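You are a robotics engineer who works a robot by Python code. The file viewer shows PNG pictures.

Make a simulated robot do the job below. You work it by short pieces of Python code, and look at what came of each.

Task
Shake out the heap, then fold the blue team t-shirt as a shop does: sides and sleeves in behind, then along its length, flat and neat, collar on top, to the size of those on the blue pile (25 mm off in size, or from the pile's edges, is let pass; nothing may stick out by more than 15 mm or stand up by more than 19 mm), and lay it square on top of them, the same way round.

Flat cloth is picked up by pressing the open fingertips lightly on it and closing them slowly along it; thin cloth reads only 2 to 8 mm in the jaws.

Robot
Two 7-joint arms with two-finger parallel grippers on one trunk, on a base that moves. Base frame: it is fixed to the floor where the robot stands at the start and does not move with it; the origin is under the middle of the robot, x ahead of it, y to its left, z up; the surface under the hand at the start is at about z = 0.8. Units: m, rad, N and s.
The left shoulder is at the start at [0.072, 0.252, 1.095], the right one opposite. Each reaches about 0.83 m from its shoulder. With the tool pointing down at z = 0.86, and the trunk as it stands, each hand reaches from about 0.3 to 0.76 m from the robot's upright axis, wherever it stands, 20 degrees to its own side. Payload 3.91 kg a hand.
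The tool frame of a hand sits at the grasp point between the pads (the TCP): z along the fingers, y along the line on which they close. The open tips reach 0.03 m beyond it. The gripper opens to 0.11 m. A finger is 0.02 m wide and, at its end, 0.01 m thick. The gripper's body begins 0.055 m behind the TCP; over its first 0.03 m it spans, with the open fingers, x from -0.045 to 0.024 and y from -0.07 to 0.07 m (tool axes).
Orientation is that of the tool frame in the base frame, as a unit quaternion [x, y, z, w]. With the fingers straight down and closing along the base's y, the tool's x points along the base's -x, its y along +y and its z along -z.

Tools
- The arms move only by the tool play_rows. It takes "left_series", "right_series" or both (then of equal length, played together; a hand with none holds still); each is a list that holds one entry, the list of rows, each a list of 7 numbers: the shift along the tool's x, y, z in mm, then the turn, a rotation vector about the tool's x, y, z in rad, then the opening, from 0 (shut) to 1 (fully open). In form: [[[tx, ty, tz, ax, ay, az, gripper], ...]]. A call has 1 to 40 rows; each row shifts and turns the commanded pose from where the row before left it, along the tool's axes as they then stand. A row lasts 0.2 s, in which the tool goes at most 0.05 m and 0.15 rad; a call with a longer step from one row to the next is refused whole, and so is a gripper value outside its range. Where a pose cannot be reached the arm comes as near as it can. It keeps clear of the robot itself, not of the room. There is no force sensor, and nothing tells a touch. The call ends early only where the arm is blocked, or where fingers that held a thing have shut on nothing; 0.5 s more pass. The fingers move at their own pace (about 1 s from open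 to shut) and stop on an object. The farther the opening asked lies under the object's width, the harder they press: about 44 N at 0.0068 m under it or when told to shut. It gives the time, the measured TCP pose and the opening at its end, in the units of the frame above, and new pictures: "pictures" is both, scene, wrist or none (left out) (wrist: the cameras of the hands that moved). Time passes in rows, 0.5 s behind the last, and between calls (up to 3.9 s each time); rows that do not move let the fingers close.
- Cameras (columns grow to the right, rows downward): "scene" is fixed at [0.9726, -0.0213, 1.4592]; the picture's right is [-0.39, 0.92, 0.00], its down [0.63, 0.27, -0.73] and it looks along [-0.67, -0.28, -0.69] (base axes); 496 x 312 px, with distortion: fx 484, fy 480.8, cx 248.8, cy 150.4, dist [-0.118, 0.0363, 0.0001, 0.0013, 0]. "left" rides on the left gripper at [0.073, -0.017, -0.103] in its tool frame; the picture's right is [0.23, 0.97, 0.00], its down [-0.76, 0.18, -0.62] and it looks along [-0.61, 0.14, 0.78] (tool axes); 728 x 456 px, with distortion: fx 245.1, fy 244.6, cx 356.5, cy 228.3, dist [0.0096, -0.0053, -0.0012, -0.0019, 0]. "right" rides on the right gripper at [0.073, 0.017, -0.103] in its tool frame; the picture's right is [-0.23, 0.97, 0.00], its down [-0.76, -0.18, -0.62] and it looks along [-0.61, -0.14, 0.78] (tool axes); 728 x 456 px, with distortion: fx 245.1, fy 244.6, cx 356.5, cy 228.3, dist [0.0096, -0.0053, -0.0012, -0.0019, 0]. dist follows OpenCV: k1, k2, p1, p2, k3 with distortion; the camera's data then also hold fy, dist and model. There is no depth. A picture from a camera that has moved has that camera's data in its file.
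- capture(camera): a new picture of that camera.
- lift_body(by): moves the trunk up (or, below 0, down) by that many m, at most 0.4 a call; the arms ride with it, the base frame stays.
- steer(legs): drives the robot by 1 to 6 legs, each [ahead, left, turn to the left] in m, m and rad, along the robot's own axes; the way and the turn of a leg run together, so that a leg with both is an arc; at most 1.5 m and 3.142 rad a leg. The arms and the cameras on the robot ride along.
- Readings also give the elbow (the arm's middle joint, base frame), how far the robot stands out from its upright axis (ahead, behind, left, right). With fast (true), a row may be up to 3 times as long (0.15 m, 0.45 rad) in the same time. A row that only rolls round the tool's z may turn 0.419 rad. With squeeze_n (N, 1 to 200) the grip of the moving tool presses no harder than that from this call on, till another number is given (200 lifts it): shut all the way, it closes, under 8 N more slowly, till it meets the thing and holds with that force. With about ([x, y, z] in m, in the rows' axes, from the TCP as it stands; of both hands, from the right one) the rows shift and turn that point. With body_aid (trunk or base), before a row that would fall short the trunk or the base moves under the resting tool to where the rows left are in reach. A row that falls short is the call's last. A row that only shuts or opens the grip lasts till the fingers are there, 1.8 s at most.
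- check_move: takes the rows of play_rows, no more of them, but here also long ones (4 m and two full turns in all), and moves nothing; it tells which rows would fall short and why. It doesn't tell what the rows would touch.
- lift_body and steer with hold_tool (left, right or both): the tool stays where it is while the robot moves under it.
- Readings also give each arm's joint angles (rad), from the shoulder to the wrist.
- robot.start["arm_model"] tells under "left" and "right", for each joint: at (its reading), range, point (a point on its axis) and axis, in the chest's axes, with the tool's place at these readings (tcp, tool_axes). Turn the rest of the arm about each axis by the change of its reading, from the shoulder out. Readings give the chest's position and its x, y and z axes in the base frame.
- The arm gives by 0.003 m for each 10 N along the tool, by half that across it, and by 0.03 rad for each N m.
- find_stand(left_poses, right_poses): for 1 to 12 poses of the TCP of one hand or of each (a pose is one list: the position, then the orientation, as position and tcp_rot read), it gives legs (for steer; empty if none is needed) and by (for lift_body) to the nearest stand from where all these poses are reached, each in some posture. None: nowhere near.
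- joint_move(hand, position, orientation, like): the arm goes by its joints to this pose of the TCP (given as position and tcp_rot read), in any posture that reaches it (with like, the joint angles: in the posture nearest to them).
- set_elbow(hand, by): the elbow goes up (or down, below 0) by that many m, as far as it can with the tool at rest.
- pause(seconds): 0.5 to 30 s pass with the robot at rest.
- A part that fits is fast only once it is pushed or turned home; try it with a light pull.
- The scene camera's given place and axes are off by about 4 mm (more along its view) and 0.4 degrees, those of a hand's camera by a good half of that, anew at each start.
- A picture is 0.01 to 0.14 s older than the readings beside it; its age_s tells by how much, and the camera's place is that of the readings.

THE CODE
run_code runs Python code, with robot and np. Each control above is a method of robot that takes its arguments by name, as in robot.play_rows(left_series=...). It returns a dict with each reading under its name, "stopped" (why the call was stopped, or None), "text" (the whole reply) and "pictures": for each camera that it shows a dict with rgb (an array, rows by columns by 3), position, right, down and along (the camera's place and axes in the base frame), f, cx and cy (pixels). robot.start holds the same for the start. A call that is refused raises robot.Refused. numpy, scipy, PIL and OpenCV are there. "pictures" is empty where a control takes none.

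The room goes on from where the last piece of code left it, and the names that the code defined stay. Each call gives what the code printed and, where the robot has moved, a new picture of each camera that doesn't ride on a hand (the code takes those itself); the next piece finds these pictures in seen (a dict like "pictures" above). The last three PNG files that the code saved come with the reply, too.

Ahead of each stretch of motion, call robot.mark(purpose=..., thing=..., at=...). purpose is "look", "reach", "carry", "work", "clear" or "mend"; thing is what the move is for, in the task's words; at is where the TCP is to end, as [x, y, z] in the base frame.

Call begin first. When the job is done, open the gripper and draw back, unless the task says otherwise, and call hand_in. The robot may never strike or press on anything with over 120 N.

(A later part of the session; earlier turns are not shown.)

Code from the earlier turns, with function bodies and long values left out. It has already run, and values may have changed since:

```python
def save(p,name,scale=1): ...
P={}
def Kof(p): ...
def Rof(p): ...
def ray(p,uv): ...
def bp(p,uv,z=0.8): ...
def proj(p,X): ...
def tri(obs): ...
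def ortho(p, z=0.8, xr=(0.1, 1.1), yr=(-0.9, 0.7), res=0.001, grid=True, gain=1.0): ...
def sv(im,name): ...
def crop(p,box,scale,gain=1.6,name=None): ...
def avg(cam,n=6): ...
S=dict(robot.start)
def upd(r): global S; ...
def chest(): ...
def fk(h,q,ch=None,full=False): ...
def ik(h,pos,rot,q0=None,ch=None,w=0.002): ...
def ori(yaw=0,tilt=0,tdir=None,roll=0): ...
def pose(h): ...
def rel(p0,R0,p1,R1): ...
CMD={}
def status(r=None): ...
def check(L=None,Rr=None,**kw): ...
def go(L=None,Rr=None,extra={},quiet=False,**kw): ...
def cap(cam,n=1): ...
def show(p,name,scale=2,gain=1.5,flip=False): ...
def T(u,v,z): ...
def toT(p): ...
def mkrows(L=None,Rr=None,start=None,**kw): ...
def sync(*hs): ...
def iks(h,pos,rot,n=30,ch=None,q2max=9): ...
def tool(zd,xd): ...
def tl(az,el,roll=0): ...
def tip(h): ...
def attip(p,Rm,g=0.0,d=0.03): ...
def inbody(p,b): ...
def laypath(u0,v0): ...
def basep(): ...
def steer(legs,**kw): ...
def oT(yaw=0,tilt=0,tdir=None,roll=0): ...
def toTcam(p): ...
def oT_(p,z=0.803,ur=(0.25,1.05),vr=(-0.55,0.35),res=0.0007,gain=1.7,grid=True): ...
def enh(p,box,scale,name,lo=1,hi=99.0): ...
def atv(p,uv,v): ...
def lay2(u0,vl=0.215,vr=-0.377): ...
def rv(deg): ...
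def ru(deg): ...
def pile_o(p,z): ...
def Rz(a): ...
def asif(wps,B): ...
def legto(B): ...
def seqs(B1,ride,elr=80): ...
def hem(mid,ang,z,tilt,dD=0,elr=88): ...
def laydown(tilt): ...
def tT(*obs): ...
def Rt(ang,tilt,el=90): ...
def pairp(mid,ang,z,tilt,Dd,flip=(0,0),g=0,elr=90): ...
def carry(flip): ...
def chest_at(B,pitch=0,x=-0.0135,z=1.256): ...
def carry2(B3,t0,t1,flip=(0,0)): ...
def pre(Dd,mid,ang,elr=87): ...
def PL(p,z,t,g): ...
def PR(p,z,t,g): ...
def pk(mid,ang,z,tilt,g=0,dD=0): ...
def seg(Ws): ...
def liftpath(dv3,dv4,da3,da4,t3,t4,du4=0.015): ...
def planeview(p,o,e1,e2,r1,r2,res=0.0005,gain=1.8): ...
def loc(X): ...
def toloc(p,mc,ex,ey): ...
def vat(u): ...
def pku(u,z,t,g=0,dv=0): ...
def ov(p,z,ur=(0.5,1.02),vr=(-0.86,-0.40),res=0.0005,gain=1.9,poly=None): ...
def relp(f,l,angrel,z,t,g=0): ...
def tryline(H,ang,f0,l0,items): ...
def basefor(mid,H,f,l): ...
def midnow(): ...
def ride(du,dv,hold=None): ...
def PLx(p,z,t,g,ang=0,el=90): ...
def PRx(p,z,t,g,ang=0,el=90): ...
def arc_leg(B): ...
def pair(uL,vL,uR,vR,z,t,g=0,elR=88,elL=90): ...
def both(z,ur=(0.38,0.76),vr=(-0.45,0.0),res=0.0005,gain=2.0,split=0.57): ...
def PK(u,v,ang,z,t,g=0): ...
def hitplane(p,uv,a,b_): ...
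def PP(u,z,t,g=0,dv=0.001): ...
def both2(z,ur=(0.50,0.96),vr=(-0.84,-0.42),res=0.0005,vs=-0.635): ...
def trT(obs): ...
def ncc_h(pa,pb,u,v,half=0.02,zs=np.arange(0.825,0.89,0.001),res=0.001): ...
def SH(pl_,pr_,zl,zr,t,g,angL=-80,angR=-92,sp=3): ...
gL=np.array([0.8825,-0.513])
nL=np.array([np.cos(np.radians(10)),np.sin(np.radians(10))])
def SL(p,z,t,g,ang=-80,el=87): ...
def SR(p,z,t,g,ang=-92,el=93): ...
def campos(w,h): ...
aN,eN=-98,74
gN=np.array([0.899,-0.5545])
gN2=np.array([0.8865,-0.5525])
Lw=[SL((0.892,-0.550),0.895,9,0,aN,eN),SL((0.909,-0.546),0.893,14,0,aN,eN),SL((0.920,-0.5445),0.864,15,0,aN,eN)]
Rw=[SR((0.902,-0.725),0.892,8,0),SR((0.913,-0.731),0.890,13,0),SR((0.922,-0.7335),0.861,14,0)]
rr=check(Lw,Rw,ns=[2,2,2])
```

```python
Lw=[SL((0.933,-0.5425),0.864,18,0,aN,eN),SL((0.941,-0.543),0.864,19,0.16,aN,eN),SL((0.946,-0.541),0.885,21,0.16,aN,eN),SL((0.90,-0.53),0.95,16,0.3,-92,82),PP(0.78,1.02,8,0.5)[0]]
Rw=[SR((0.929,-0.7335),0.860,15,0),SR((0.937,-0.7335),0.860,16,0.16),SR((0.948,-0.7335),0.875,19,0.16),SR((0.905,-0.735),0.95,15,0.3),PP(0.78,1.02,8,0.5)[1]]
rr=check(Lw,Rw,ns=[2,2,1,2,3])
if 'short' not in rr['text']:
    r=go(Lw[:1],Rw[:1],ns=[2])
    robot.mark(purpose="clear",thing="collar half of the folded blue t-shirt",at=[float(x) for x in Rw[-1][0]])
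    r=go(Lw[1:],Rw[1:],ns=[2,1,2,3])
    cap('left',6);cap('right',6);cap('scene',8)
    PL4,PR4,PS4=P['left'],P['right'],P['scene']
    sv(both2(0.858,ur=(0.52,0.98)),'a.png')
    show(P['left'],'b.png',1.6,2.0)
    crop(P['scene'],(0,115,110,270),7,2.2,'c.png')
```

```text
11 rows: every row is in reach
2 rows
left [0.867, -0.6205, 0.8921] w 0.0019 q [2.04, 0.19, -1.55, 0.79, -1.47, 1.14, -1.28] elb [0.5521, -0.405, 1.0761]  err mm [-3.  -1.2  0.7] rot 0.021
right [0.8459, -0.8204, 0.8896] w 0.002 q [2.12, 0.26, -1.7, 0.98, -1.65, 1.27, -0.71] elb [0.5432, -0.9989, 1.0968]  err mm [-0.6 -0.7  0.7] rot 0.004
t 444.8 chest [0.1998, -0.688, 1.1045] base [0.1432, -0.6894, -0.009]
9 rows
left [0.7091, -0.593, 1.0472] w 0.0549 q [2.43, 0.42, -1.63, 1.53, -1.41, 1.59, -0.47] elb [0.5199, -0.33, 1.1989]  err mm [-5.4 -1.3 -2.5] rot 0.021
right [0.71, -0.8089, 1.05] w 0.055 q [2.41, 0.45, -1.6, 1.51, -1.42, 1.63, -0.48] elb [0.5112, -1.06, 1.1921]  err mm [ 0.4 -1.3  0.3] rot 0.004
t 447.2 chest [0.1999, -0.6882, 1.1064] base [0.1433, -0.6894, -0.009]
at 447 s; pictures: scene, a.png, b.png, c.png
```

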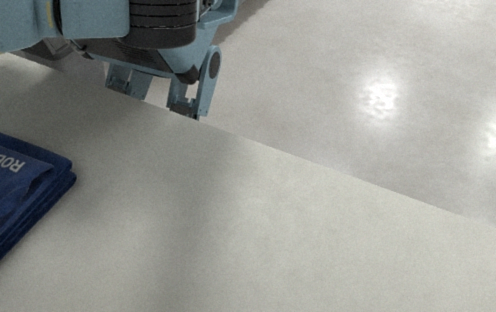

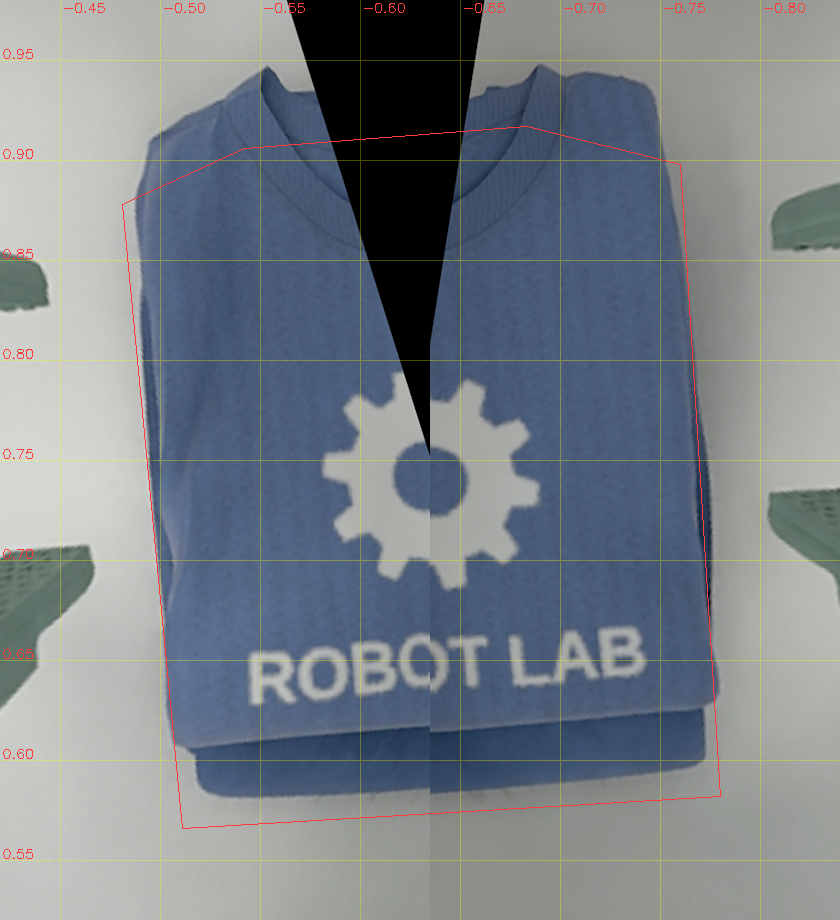

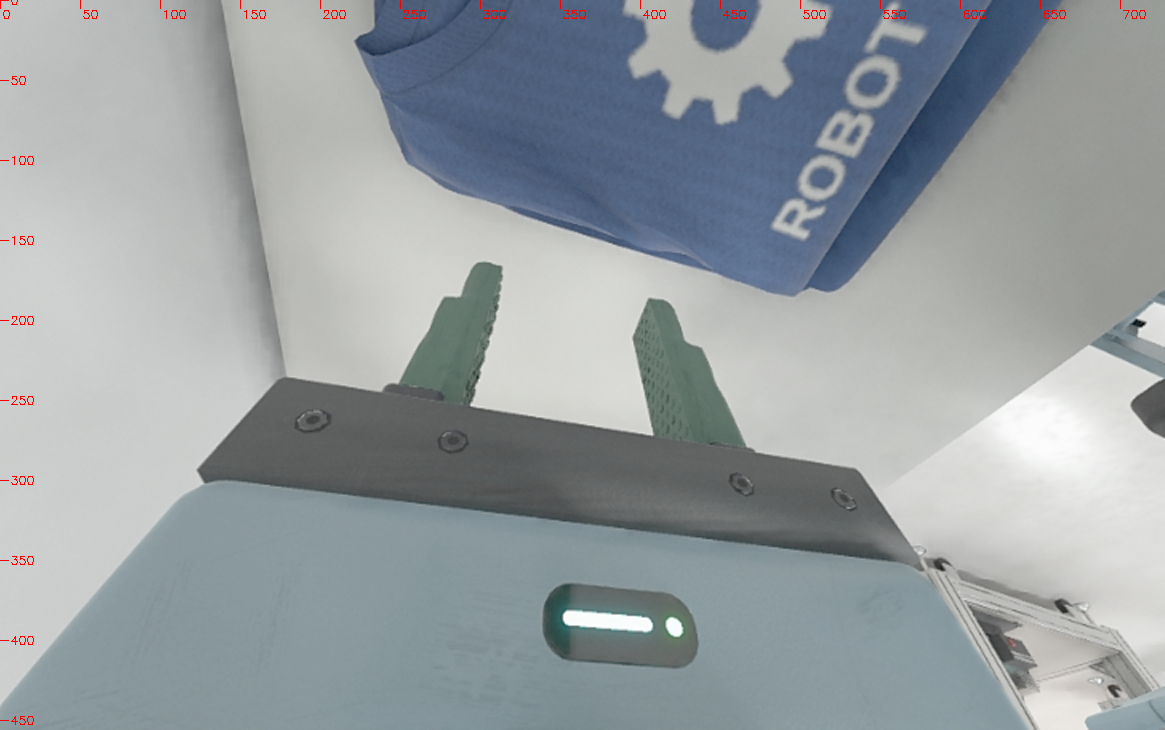

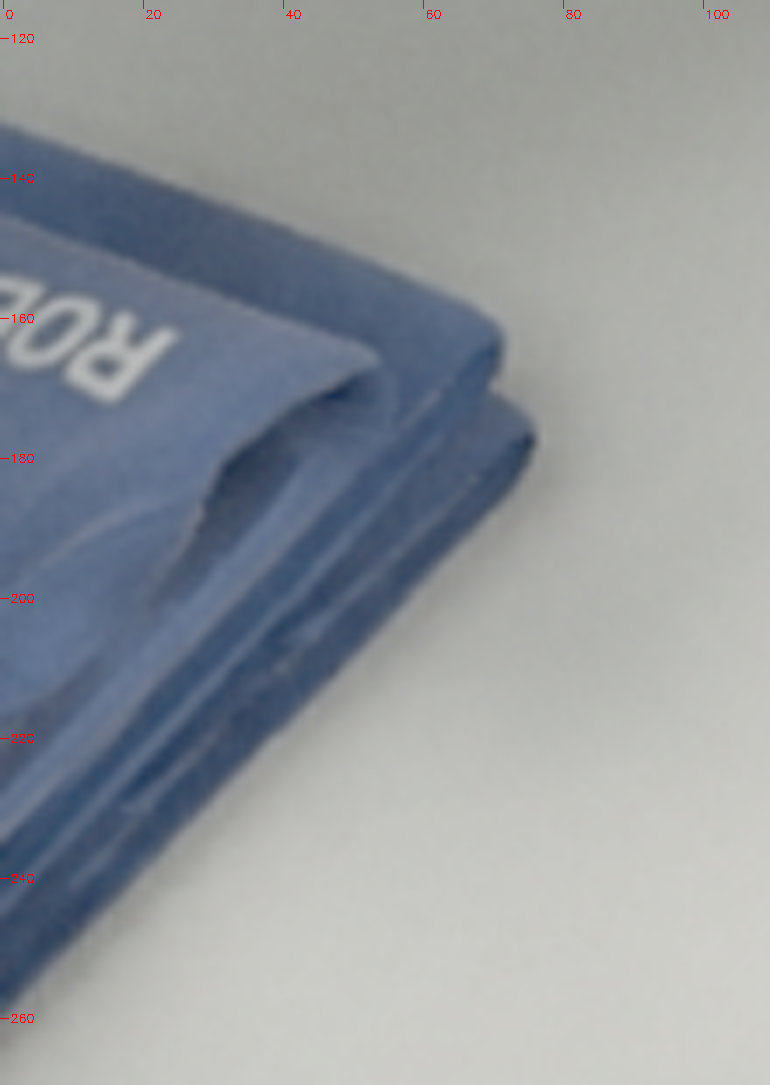

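```python
CMD['left']=pose('left'); CMD['right']=pose('right')
Dd=0.218
W=[PP(0.66,0.93,3,0.08,dv=0.0),PP(0.638,0.88,0,0.08,dv=0.0),PP(0.637,0.850,0,0.08,dv=0.0)]
W2=[PP(0.60,0.850,0,0.08,dv=0.0),PP(0.60,0.90,0,0.08,dv=0.0)]
robot.mark(purpose="mend",thing="fold of the blue t-shirt",at=[float(x) for x in W2[0][1][0]])
L,Rr=seg(W+W2); rr=check(L,Rr,ns=[4,2,3,3,2])
if 'short' not in rr['text']:
    L,Rr=seg(W); r=go(L,Rr,ns=[4,2,3])
    cap('left',6);cap('right',6);cap('scene',8)
    show(P['left'],'b.png',1.6,2.0)
    show(P['right'],'a.png',1.6,2.0)
    crop(P['scene'],(0,115,110,270),7,2.2,'c.png')
```

```text
14 rows: every row is in reach
9 rows
left [0.5743, -0.5882, 0.8817] w 0.0091 q [2.21, 0.55, -1.79, 2.04, -1.55, 1.38, -0.11] elb [0.5181, -0.2901, 1.129]  err mm [-1.   0.3  1.7] rot 0.004
right [0.5691, -0.8055, 0.8815] w 0.0089 q [2.18, 0.59, -1.76, 2.06, -1.58, 1.41, -0.07] elb [0.5039, -1.1029, 1.1189]  err mm [-1.2  1.   1.5] rot 0.003
t 449.5 chest [0.1982, -0.688, 1.1097] base [0.1432, -0.6894, -0.009]
at 450 s; pictures: scene, b.png, a.png, c.png
```

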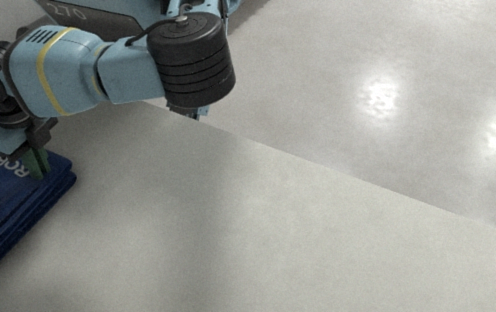

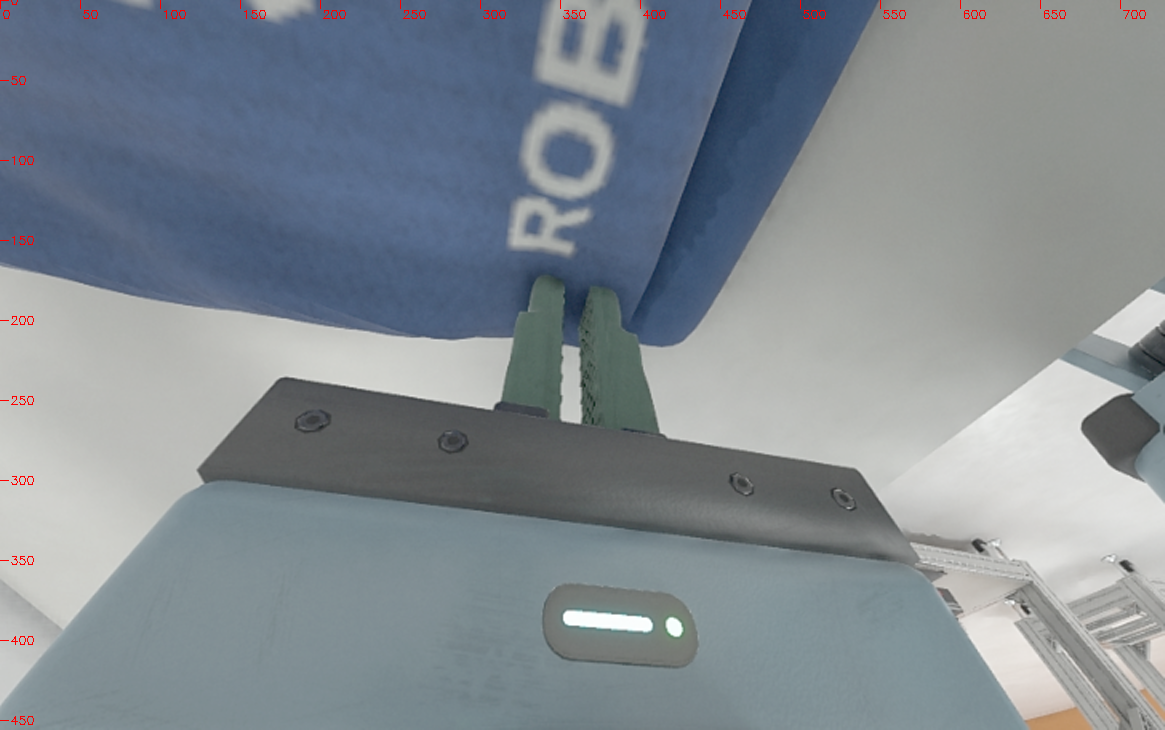

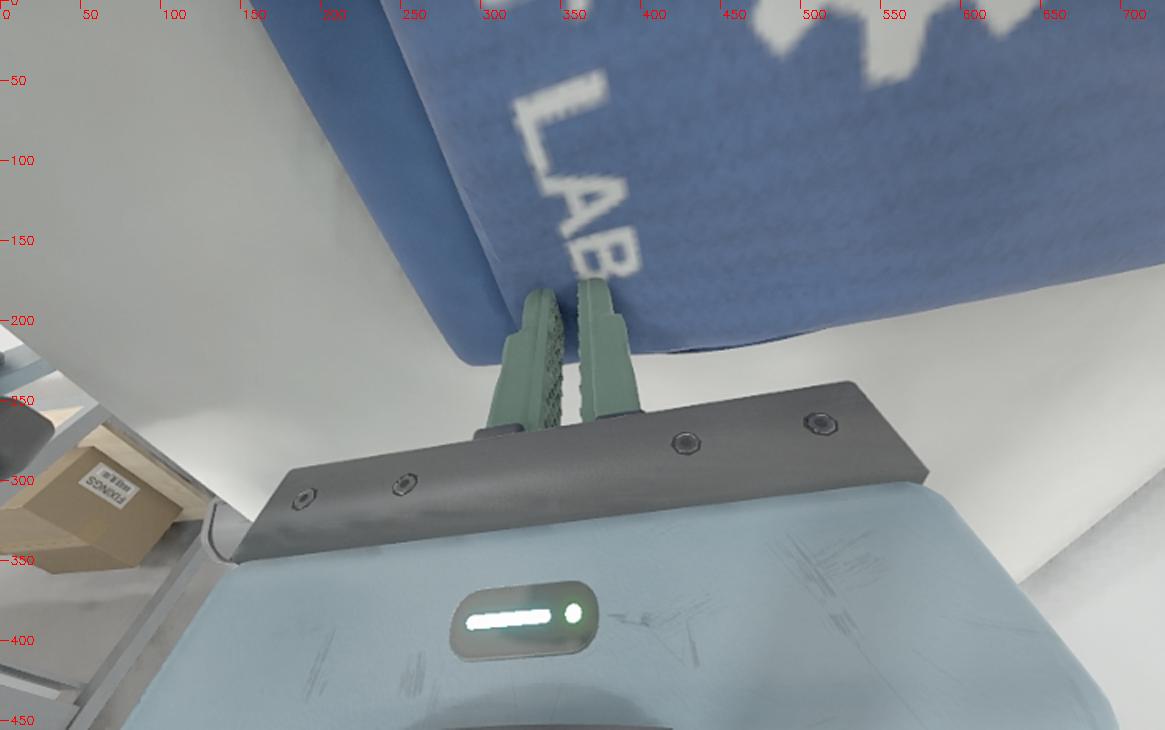

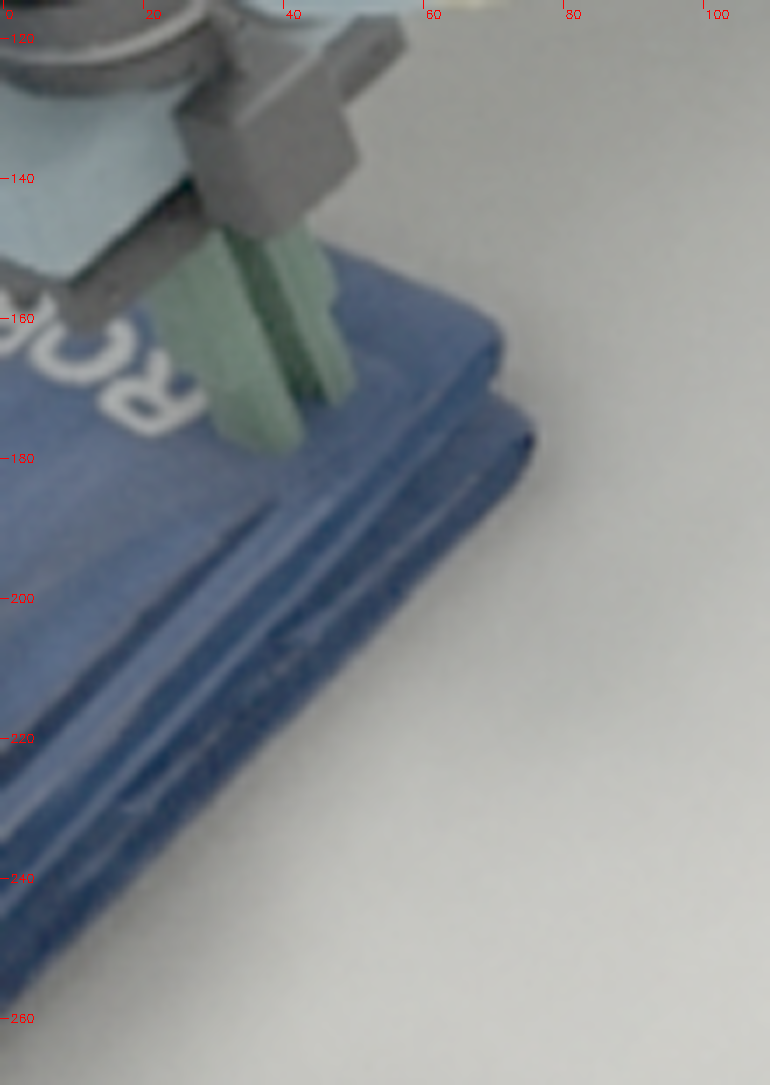

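```python
PL5,PR5=P['left'],P['right']
L,Rr=seg([PP(0.615,0.850,0,0.08,dv=0.0)]); r=go(L,Rr,ns=[4])
cap('left',6);cap('right',6);cap('scene',8)
show(P['left'],'b.png',1.6,2.0)
show(P['right'],'a.png',1.6,2.0)
crop(P['scene'],(0,115,110,270),7,2.2,'c.png')
```

```text
4 rows
left [0.5546, -0.5878, 0.8814] w 0.0091 q [2.21, 0.56, -1.79, 2.11, -1.57, 1.38, -0.04] elb [0.5159, -0.2859, 1.1291]  err mm [1.4 0.2 1.4] rot 0.005
right [0.5484, -0.8056, 0.8813] w 0.0089 q [2.18, 0.6, -1.76, 2.13, -1.59, 1.42, -0.01] elb [0.503, -1.107, 1.1191]  err mm [0.1 0.4 1.3] rot 0.003
t 452.3 chest [0.1987, -0.688, 1.1095] base [0.1432, -0.6894, -0.009]
at 453 s; pictures: scene, b.png, a.png, c.png
```

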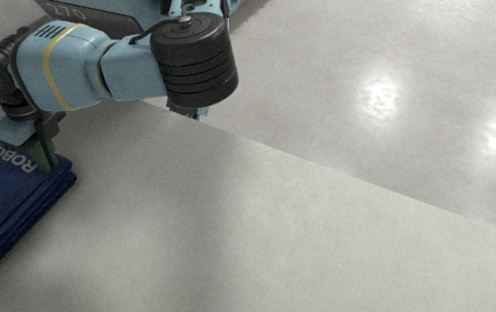

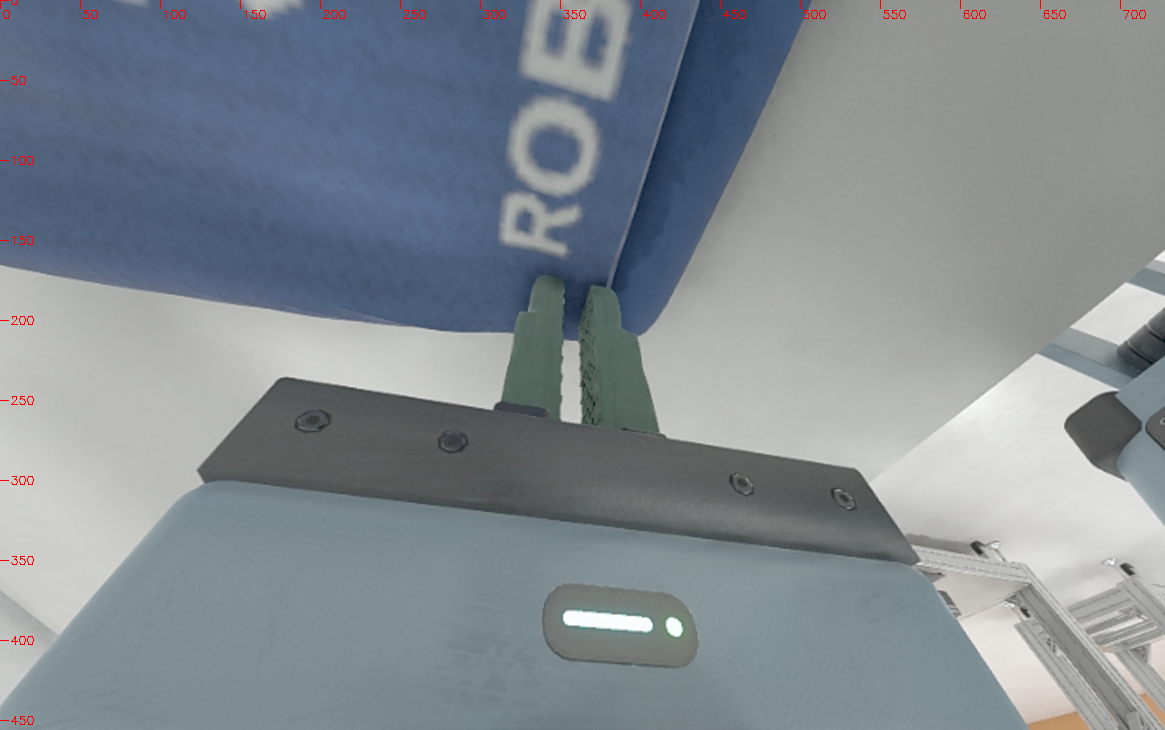

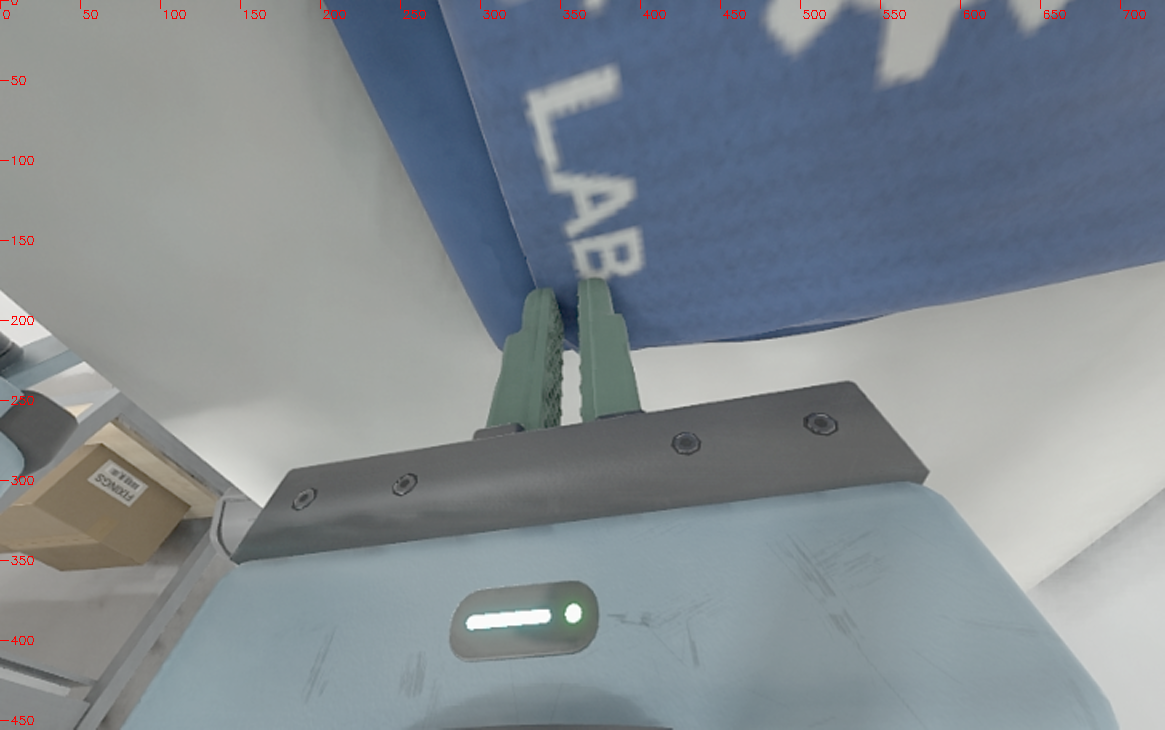

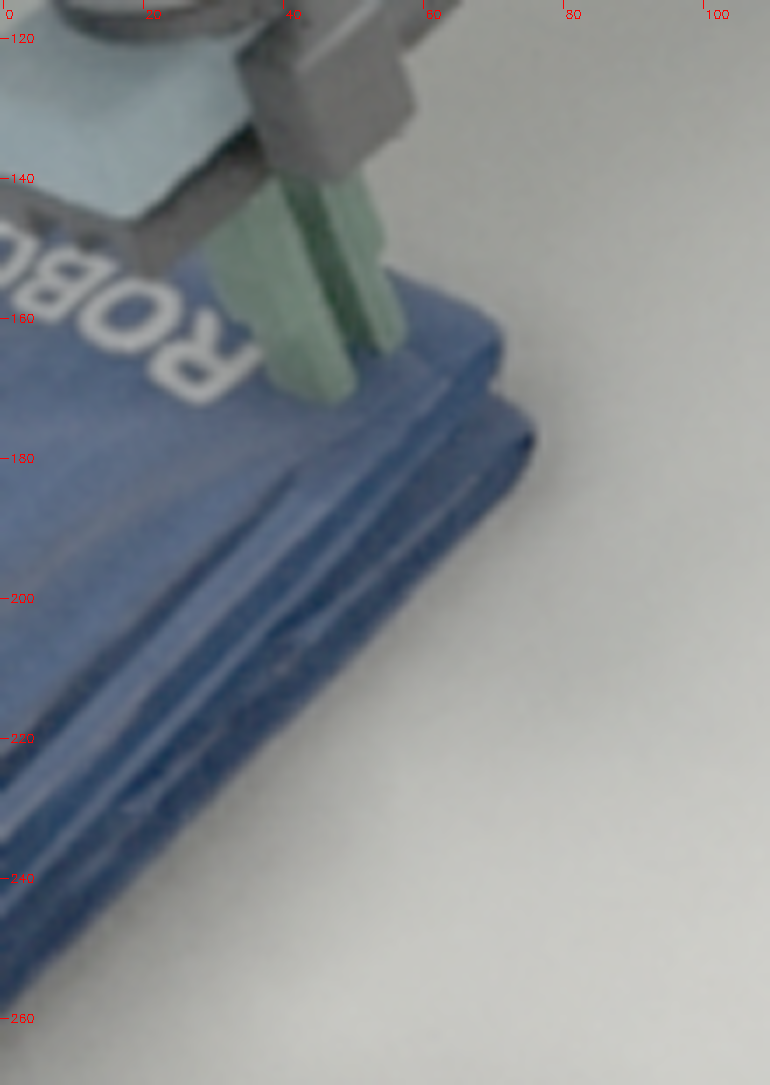

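```python
W=[PP(0.641,0.850,0,0.08,dv=0.0)]
L,Rr=seg(W); r=go(L,Rr,ns=[4])
cap('left',4);cap('right',4)
show(P['left'],'b.png',1.6,2.0)
W=[PP(0.641,0.875,0,0.12,dv=0.0),PP(0.628,0.89,8,0.40,dv=0.0)]
L,Rr=seg(W); r=go(L,Rr,ns=[1,2])
cap('left',6);cap('right',6);cap('scene',8)
sv(both2(0.858,ur=(0.52,0.98)),'a.png')
crop(P['scene'],(0,115,110,270),7,2.2,'c.png')
```

```text
4 rows
left [0.5775, -0.5887, 0.8811] w 0.0089 q [2.2, 0.55, -1.78, 2.02, -1.55, 1.39, -0.12] elb [0.5191, -0.2901, 1.126]  err mm [-1.8 -0.1  1.1] rot 0.005
right [0.5728, -0.8066, 0.8813] w 0.0087 q [2.17, 0.59, -1.75, 2.04, -1.57, 1.42, -0.09] elb [0.505, -1.1028, 1.1169]  err mm [-1.5 -0.   1.3] rot 0.006
t 457.4 chest [0.1982, -0.688, 1.1096] base [0.1432, -0.6894, -0.009]
3 rows
left [0.562, -0.588, 0.9199] w 0.0442 q [2.32, 0.57, -1.77, 2.18, -1.6, 1.4, 0.02] elb [0.511, -0.2831, 1.157]  err mm [-0.1  0.3  0.2] rot 0.004
right [0.5566, -0.8058, 0.9196] w 0.0439 q [2.28, 0.61, -1.73, 2.2, -1.62, 1.44, 0.05] elb [0.498, -1.11, 1.146]  err mm [-0.5  0.3 -0.1] rot 0.004
t 459.6 chest [0.1996, -0.6878, 1.107] base [0.1433, -0.6894, -0.009]
at 460 s; pictures: scene, b.png, a.png, c.png
```

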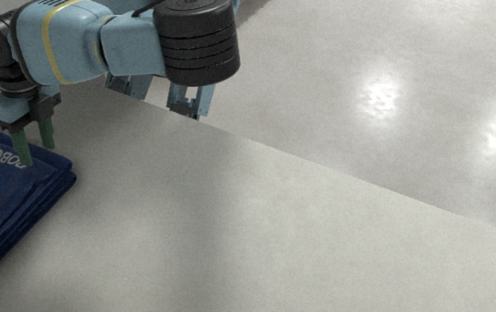

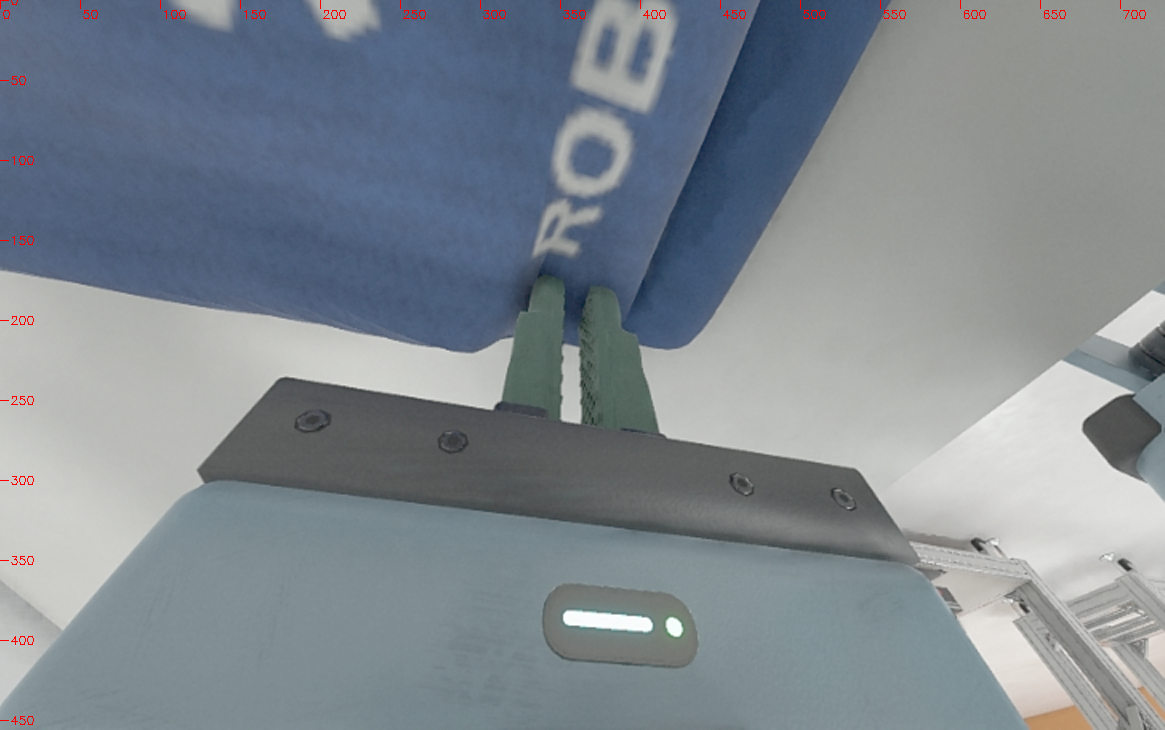

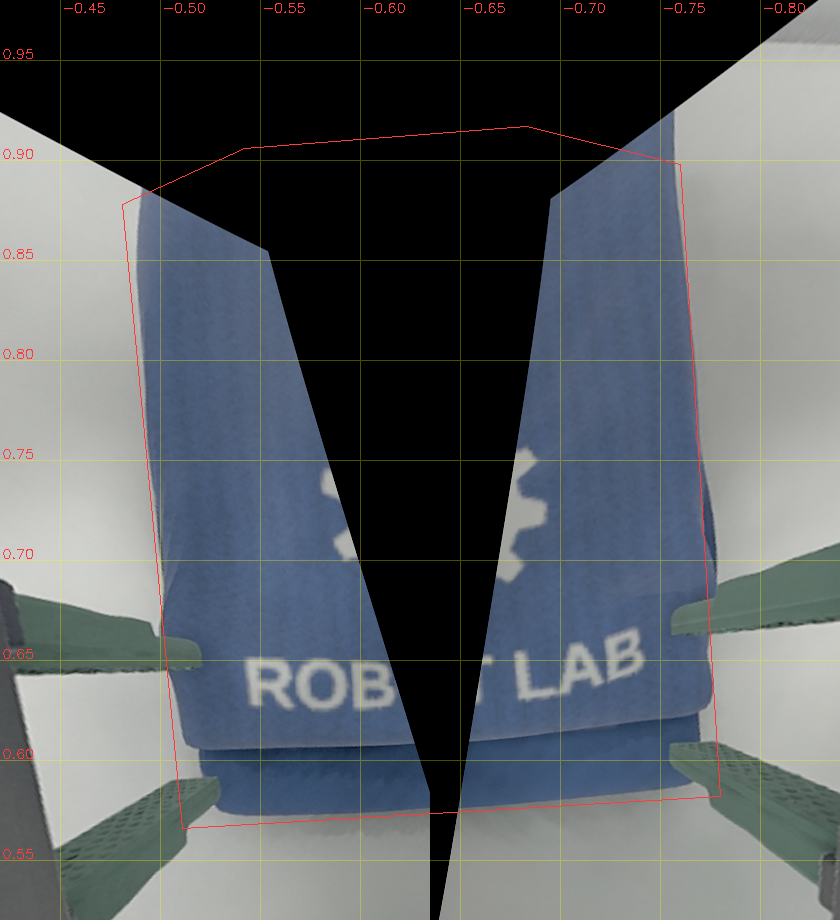

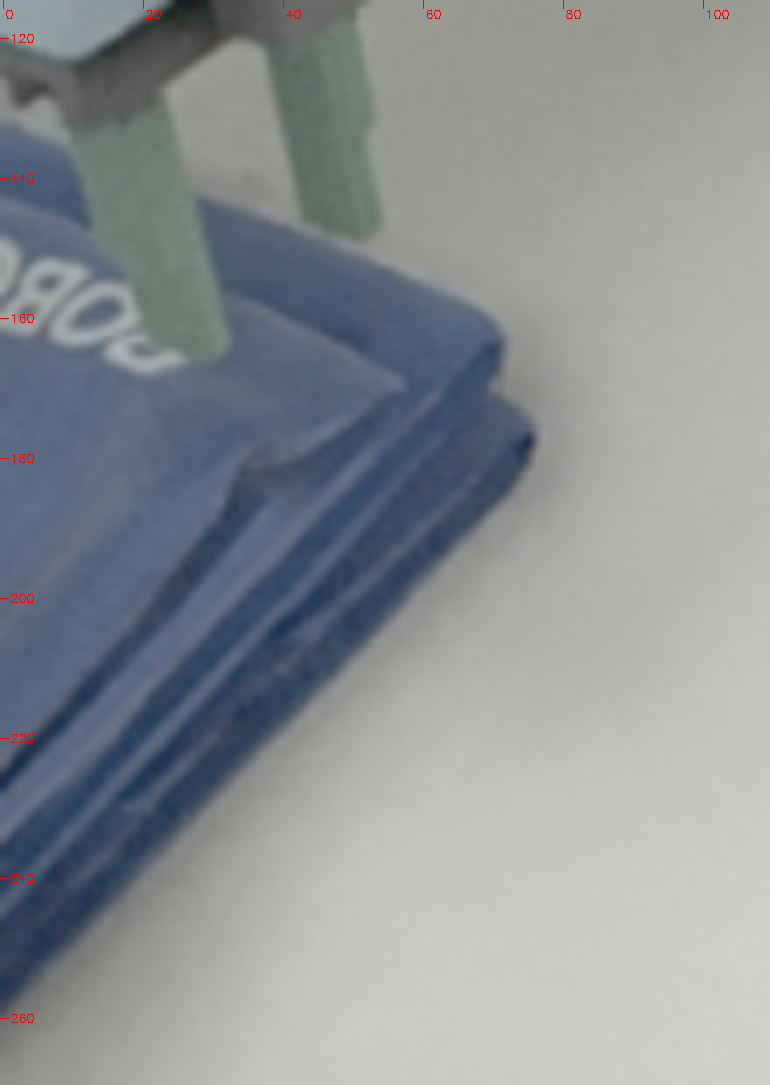

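```python
W=[PP(0.625,0.8465,9,0.36,dv=0.0)]
L,Rr=seg(W); r=go(L,Rr,ns=[3])
cap('left',4);cap('right',4)
crop(P['left'],(250,30,480,260),4.5,2.2,'b.png')
crop(P['right'],(250,30,480,260),4.5,2.2,'a.png')
```

```text
3 rows
left [0.5577, -0.588, 0.8773] w 0.0414 q [2.24, 0.56, -1.83, 2.2, -1.74, 1.36, 0.08] elb [0.5159, -0.2861, 1.132]  err mm [-0.8  0.2  1.2] rot 0.004
right [0.5532, -0.8057, 0.8772] w 0.041 q [2.2, 0.6, -1.79, 2.22, -1.76, 1.4, 0.1] elb [0.503, -1.1069, 1.1209]  err mm [-0.4  0.3  1.1] rot 0.005
t 460.7 chest [0.1991, -0.6878, 1.1071] base [0.1433, -0.6894, -0.009]
at 461 s; pictures: scene, b.png, a.png
```

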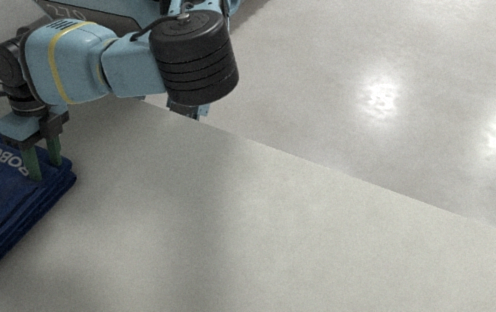

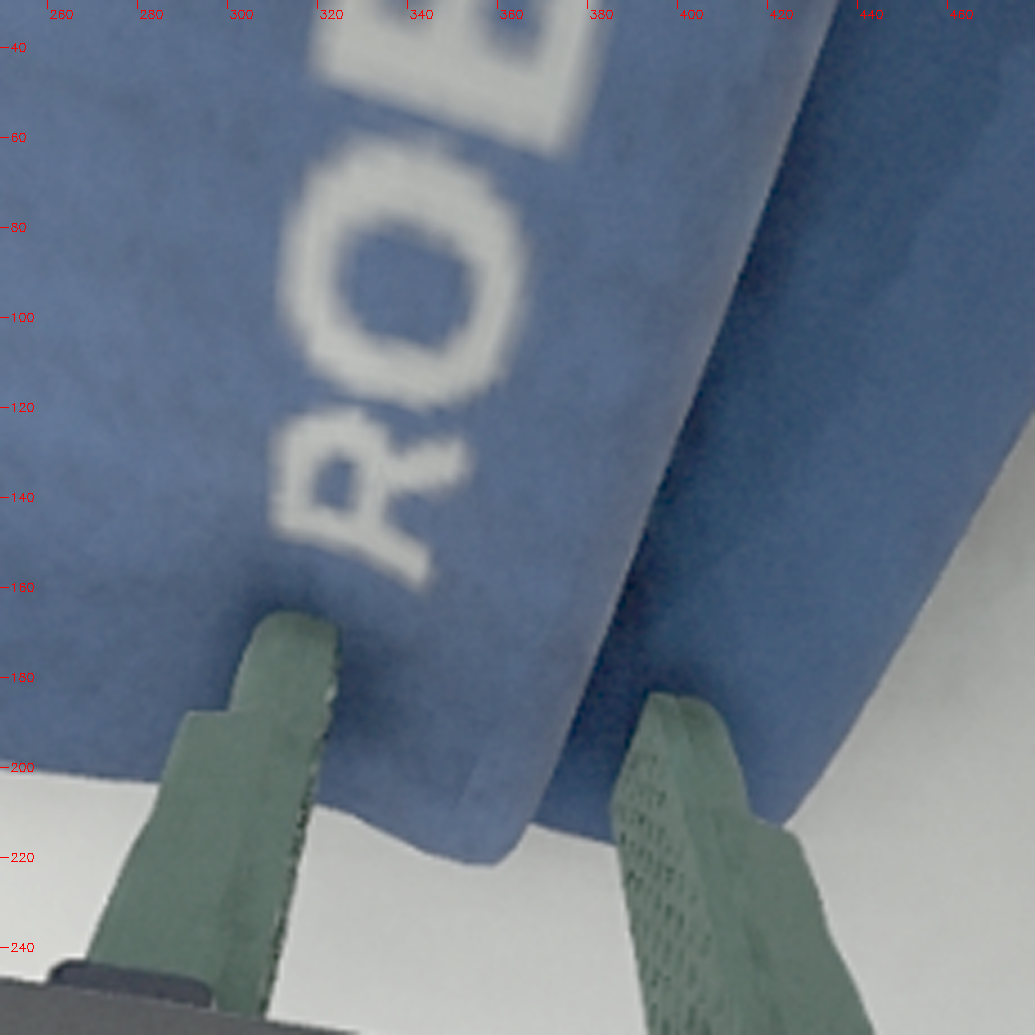

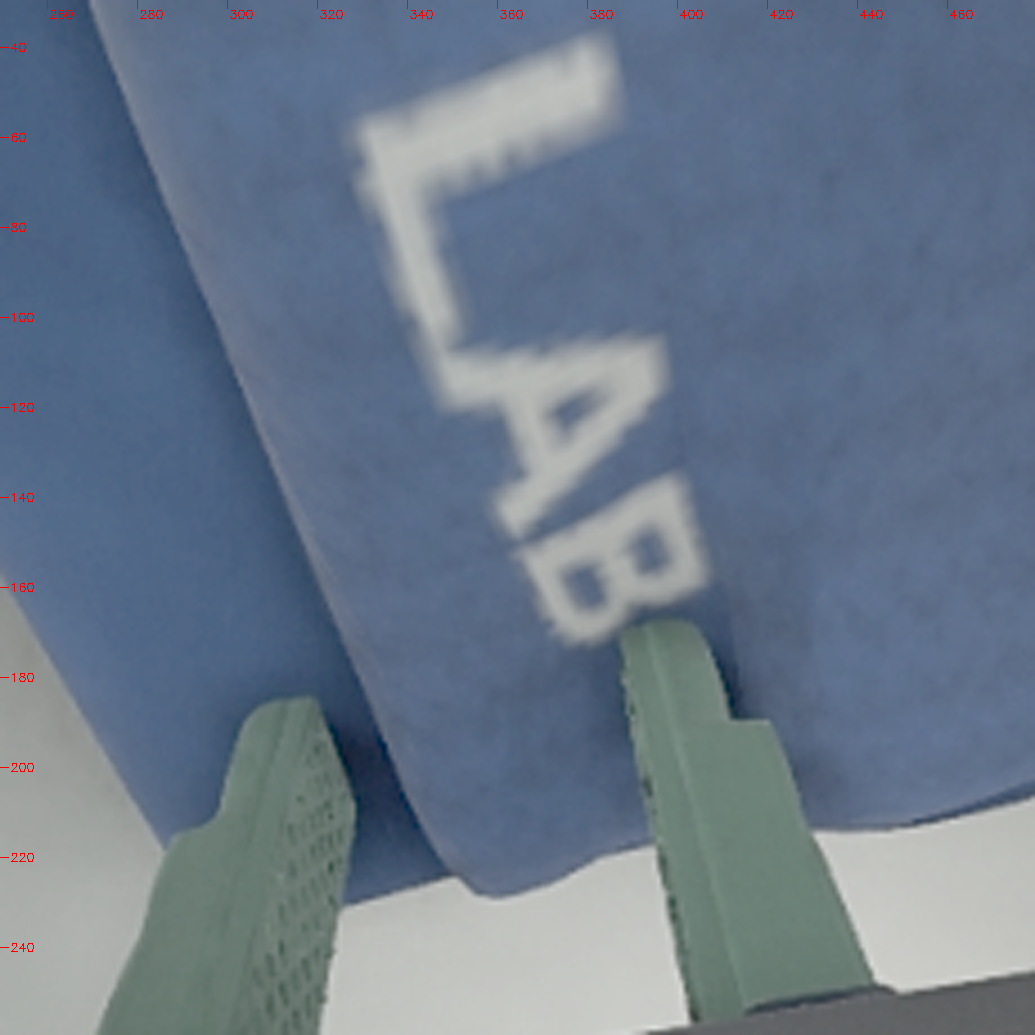

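```python
W=[PP(0.6405,0.848,11,0,dv=0.0),((None,None,0),(None,None,0))]
L,Rr=seg(W); r=go(L,Rr,ns=[6,1])
cap('left',4);cap('right',4)
crop(P['left'],(250,30,480,260),4.5,2.2,'b.png')
if S['left_grip_width']>0.005 and S['right_grip_width']>0.005:
    W=[PP(0.634,0.857,13,0,dv=0.0),PP(0.607,0.857,18,0,dv=0.0)]
    L,Rr=seg(W); r=go(L,Rr,ns=[2,4])
    cap('left',4);cap('right',4);cap('scene',8)
    sv(both2(0.858,ur=(0.52,0.98)),'a.png')
    crop(P['scene'],(0,115,110,270),7,2.2,'c.png')
```

```text
7 rows
left [0.57, -0.5889, 0.8808] w 0.0076 q [2.24, 0.56, -1.83, 2.17, -1.76, 1.36, 0.06] elb [0.516, -0.287, 1.1331]  err mm [-3.  -0.4  3.4] rot 0.011
right [0.5648, -0.8062, 0.8802] w 0.0074 q [2.2, 0.6, -1.79, 2.2, -1.78, 1.4, 0.08] elb [0.5021, -1.1079, 1.1207]  err mm [-3.3  0.1  2.8] rot 0.004
t 462.4 chest [0.1981, -0.6877, 1.107] base [0.1432, -0.6894, -0.009]
6 rows
left [0.536, -0.5872, 0.8864] w 0.0065 q [2.27, 0.56, -1.85, 2.36, -1.91, 1.4, 0.27] elb [0.5159, -0.2879, 1.1411]  err mm [0.1 0.5 0.9] rot 0.008
right [0.5309, -0.8057, 0.8863] w 0.0064 q [2.23, 0.59, -1.82, 2.38, -1.92, 1.45, 0.29] elb [0.504, -1.103, 1.13]  err mm [-0.1 -0.3  0.8] rot 0.003
t 464.1 chest [0.1995, -0.6879, 1.1073] base [0.1432, -0.6894, -0.009]
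at 465 s; pictures: scene, b.png, a.png, c.png
```

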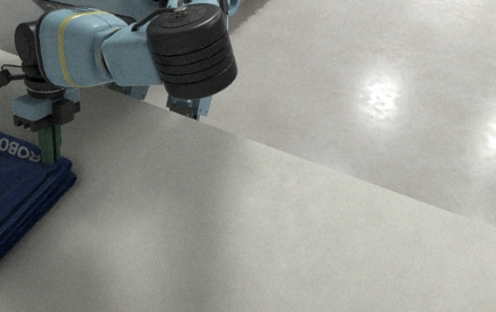

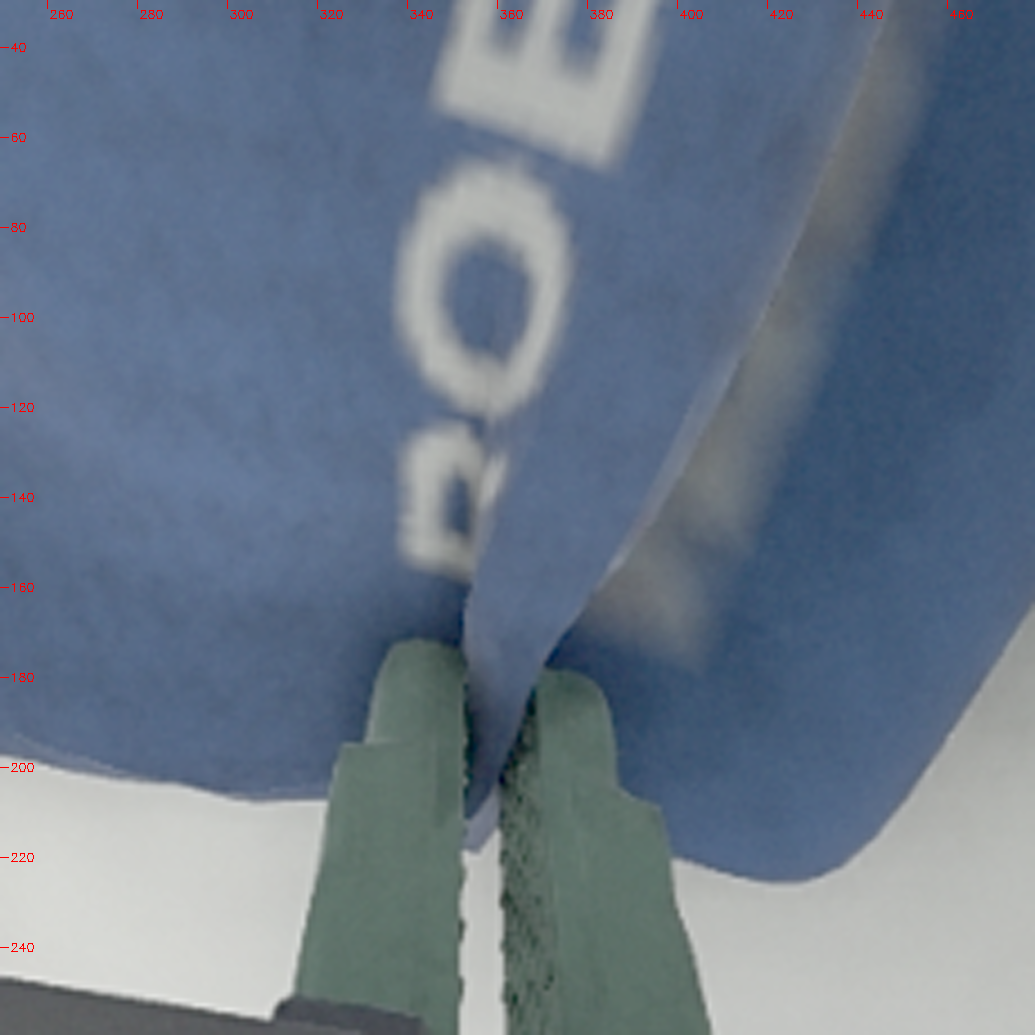

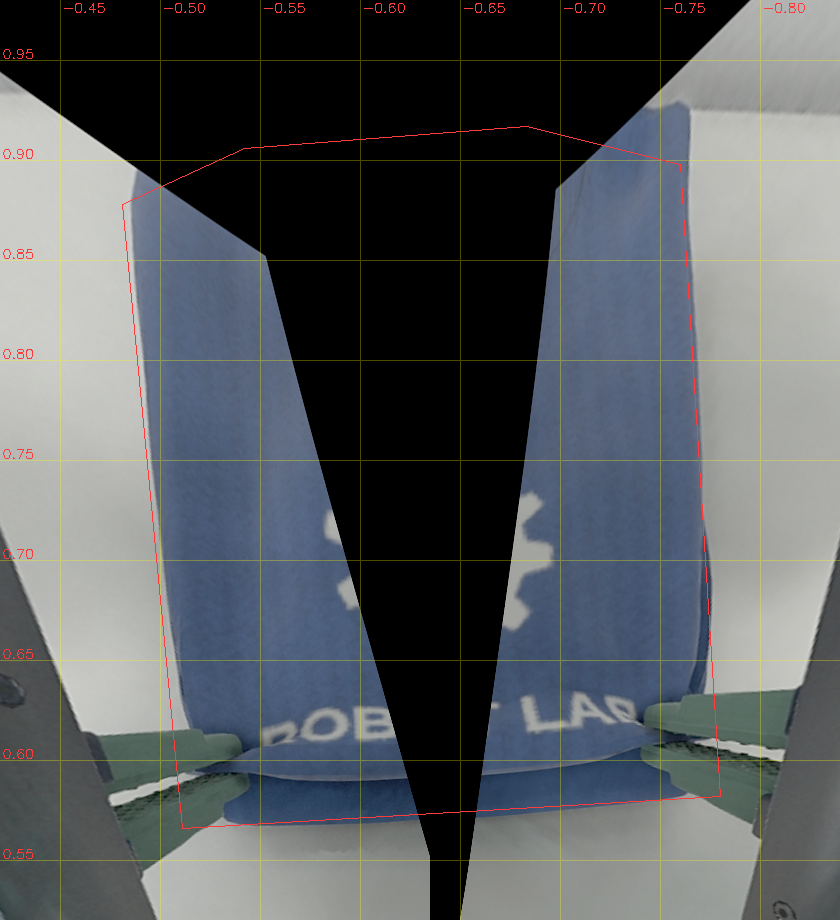

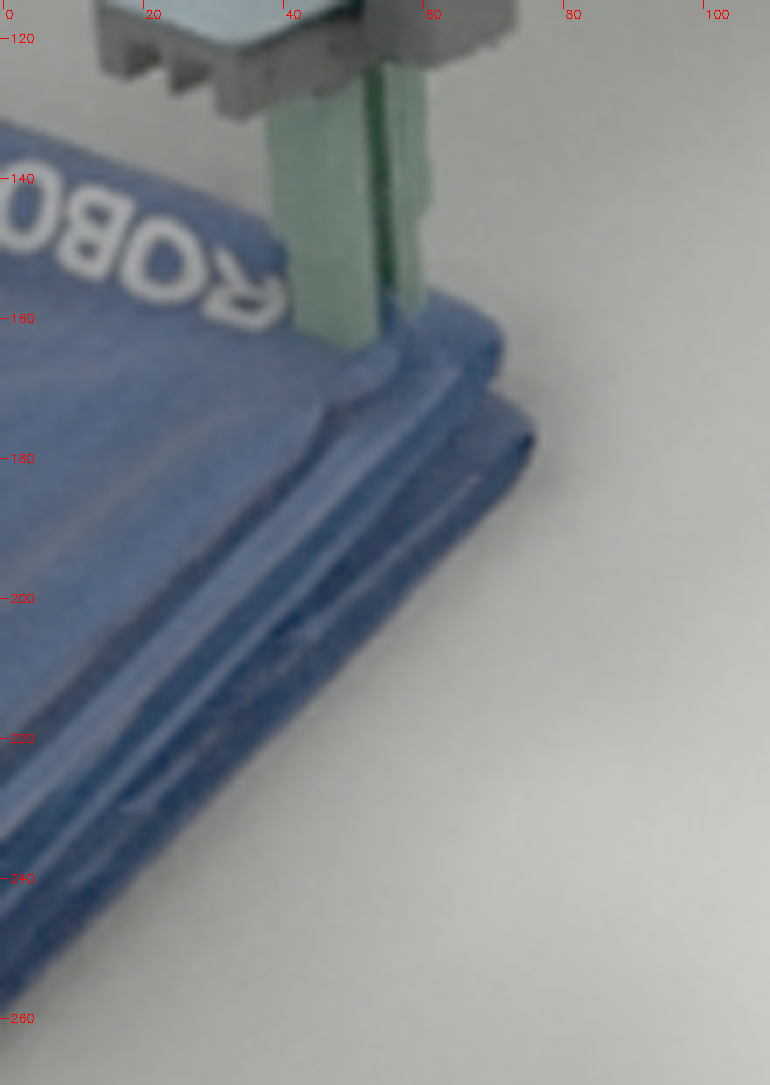

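```python
W=[PP(0.600,0.857,18,0,dv=0.0)]
L,Rr=seg(W); r=go(L,Rr,ns=[2])
W=[PP(0.589,0.859,14,0.25,dv=0.0),PP(0.580,0.875,10,0.25,dv=0.0),PP(0.61,0.95,8,0.25,dv=0.0),PP(0.70,1.05,8,0.25,dv=0.0)]
robot.mark(purpose="clear",thing="folded blue t-shirt",at=[float(x) for x in W[-1][1][0]])
L,Rr=seg(W); rr=check(L,Rr,ns=[2,1,2,3])
if 'short' not in rr['text']:
    r=go(L,Rr,ns=[2,1,2,3])
    cap('left',8);cap('right',8);cap('scene',10)
    PL6,PR6,PS6=P['left'],P['right'],P['scene']
    sv(both2(0.858,ur=(0.52,0.98)),'a.png')
    show(P['left'],'b.png',1.6,2.0)
    crop(P['scene'],(0,115,110,270),7,2.2,'c.png')
```

```text
2 rows
left [0.5282, -0.5869, 0.8854] w 0.0065 q [2.26, 0.55, -1.85, 2.38, -1.92, 1.41, 0.3] elb [0.5158, -0.2889, 1.14]  err mm [-0.7  0.6 -0.1] rot 0.008
right [0.5232, -0.8051, 0.886] w 0.0064 q [2.23, 0.58, -1.82, 2.4, -1.92, 1.46, 0.32] elb [0.5039, -1.1019, 1.1289]  err mm [-0.8  0.1  0.5] rot 0.003
t 466.1 chest [0.1995, -0.6878, 1.1073] base [0.1433, -0.6894, -0.009]
8 rows: every row is in reach
8 rows
left [0.6341, -0.5899, 1.0785] w 0.0275 q [2.51, 0.51, -1.57, 1.78, -1.31, 1.65, -0.3] elb [0.5009, -0.304, 1.219]  err mm [-0.1 -0.  -1.2] rot 0.008
right [0.6286, -0.8073, 1.0789] w 0.0274 q [2.48, 0.54, -1.54, 1.8, -1.32, 1.69, -0.26] elb [0.4911, -1.088, 1.211]  err mm [-0.7  0.4 -0.8] rot 0.005
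t 468.9 chest [0.1994, -0.6881, 1.1065] base [0.1433, -0.6894, -0.009]
at 469 s; pictures: scene, a.png, b.png, c.png
```

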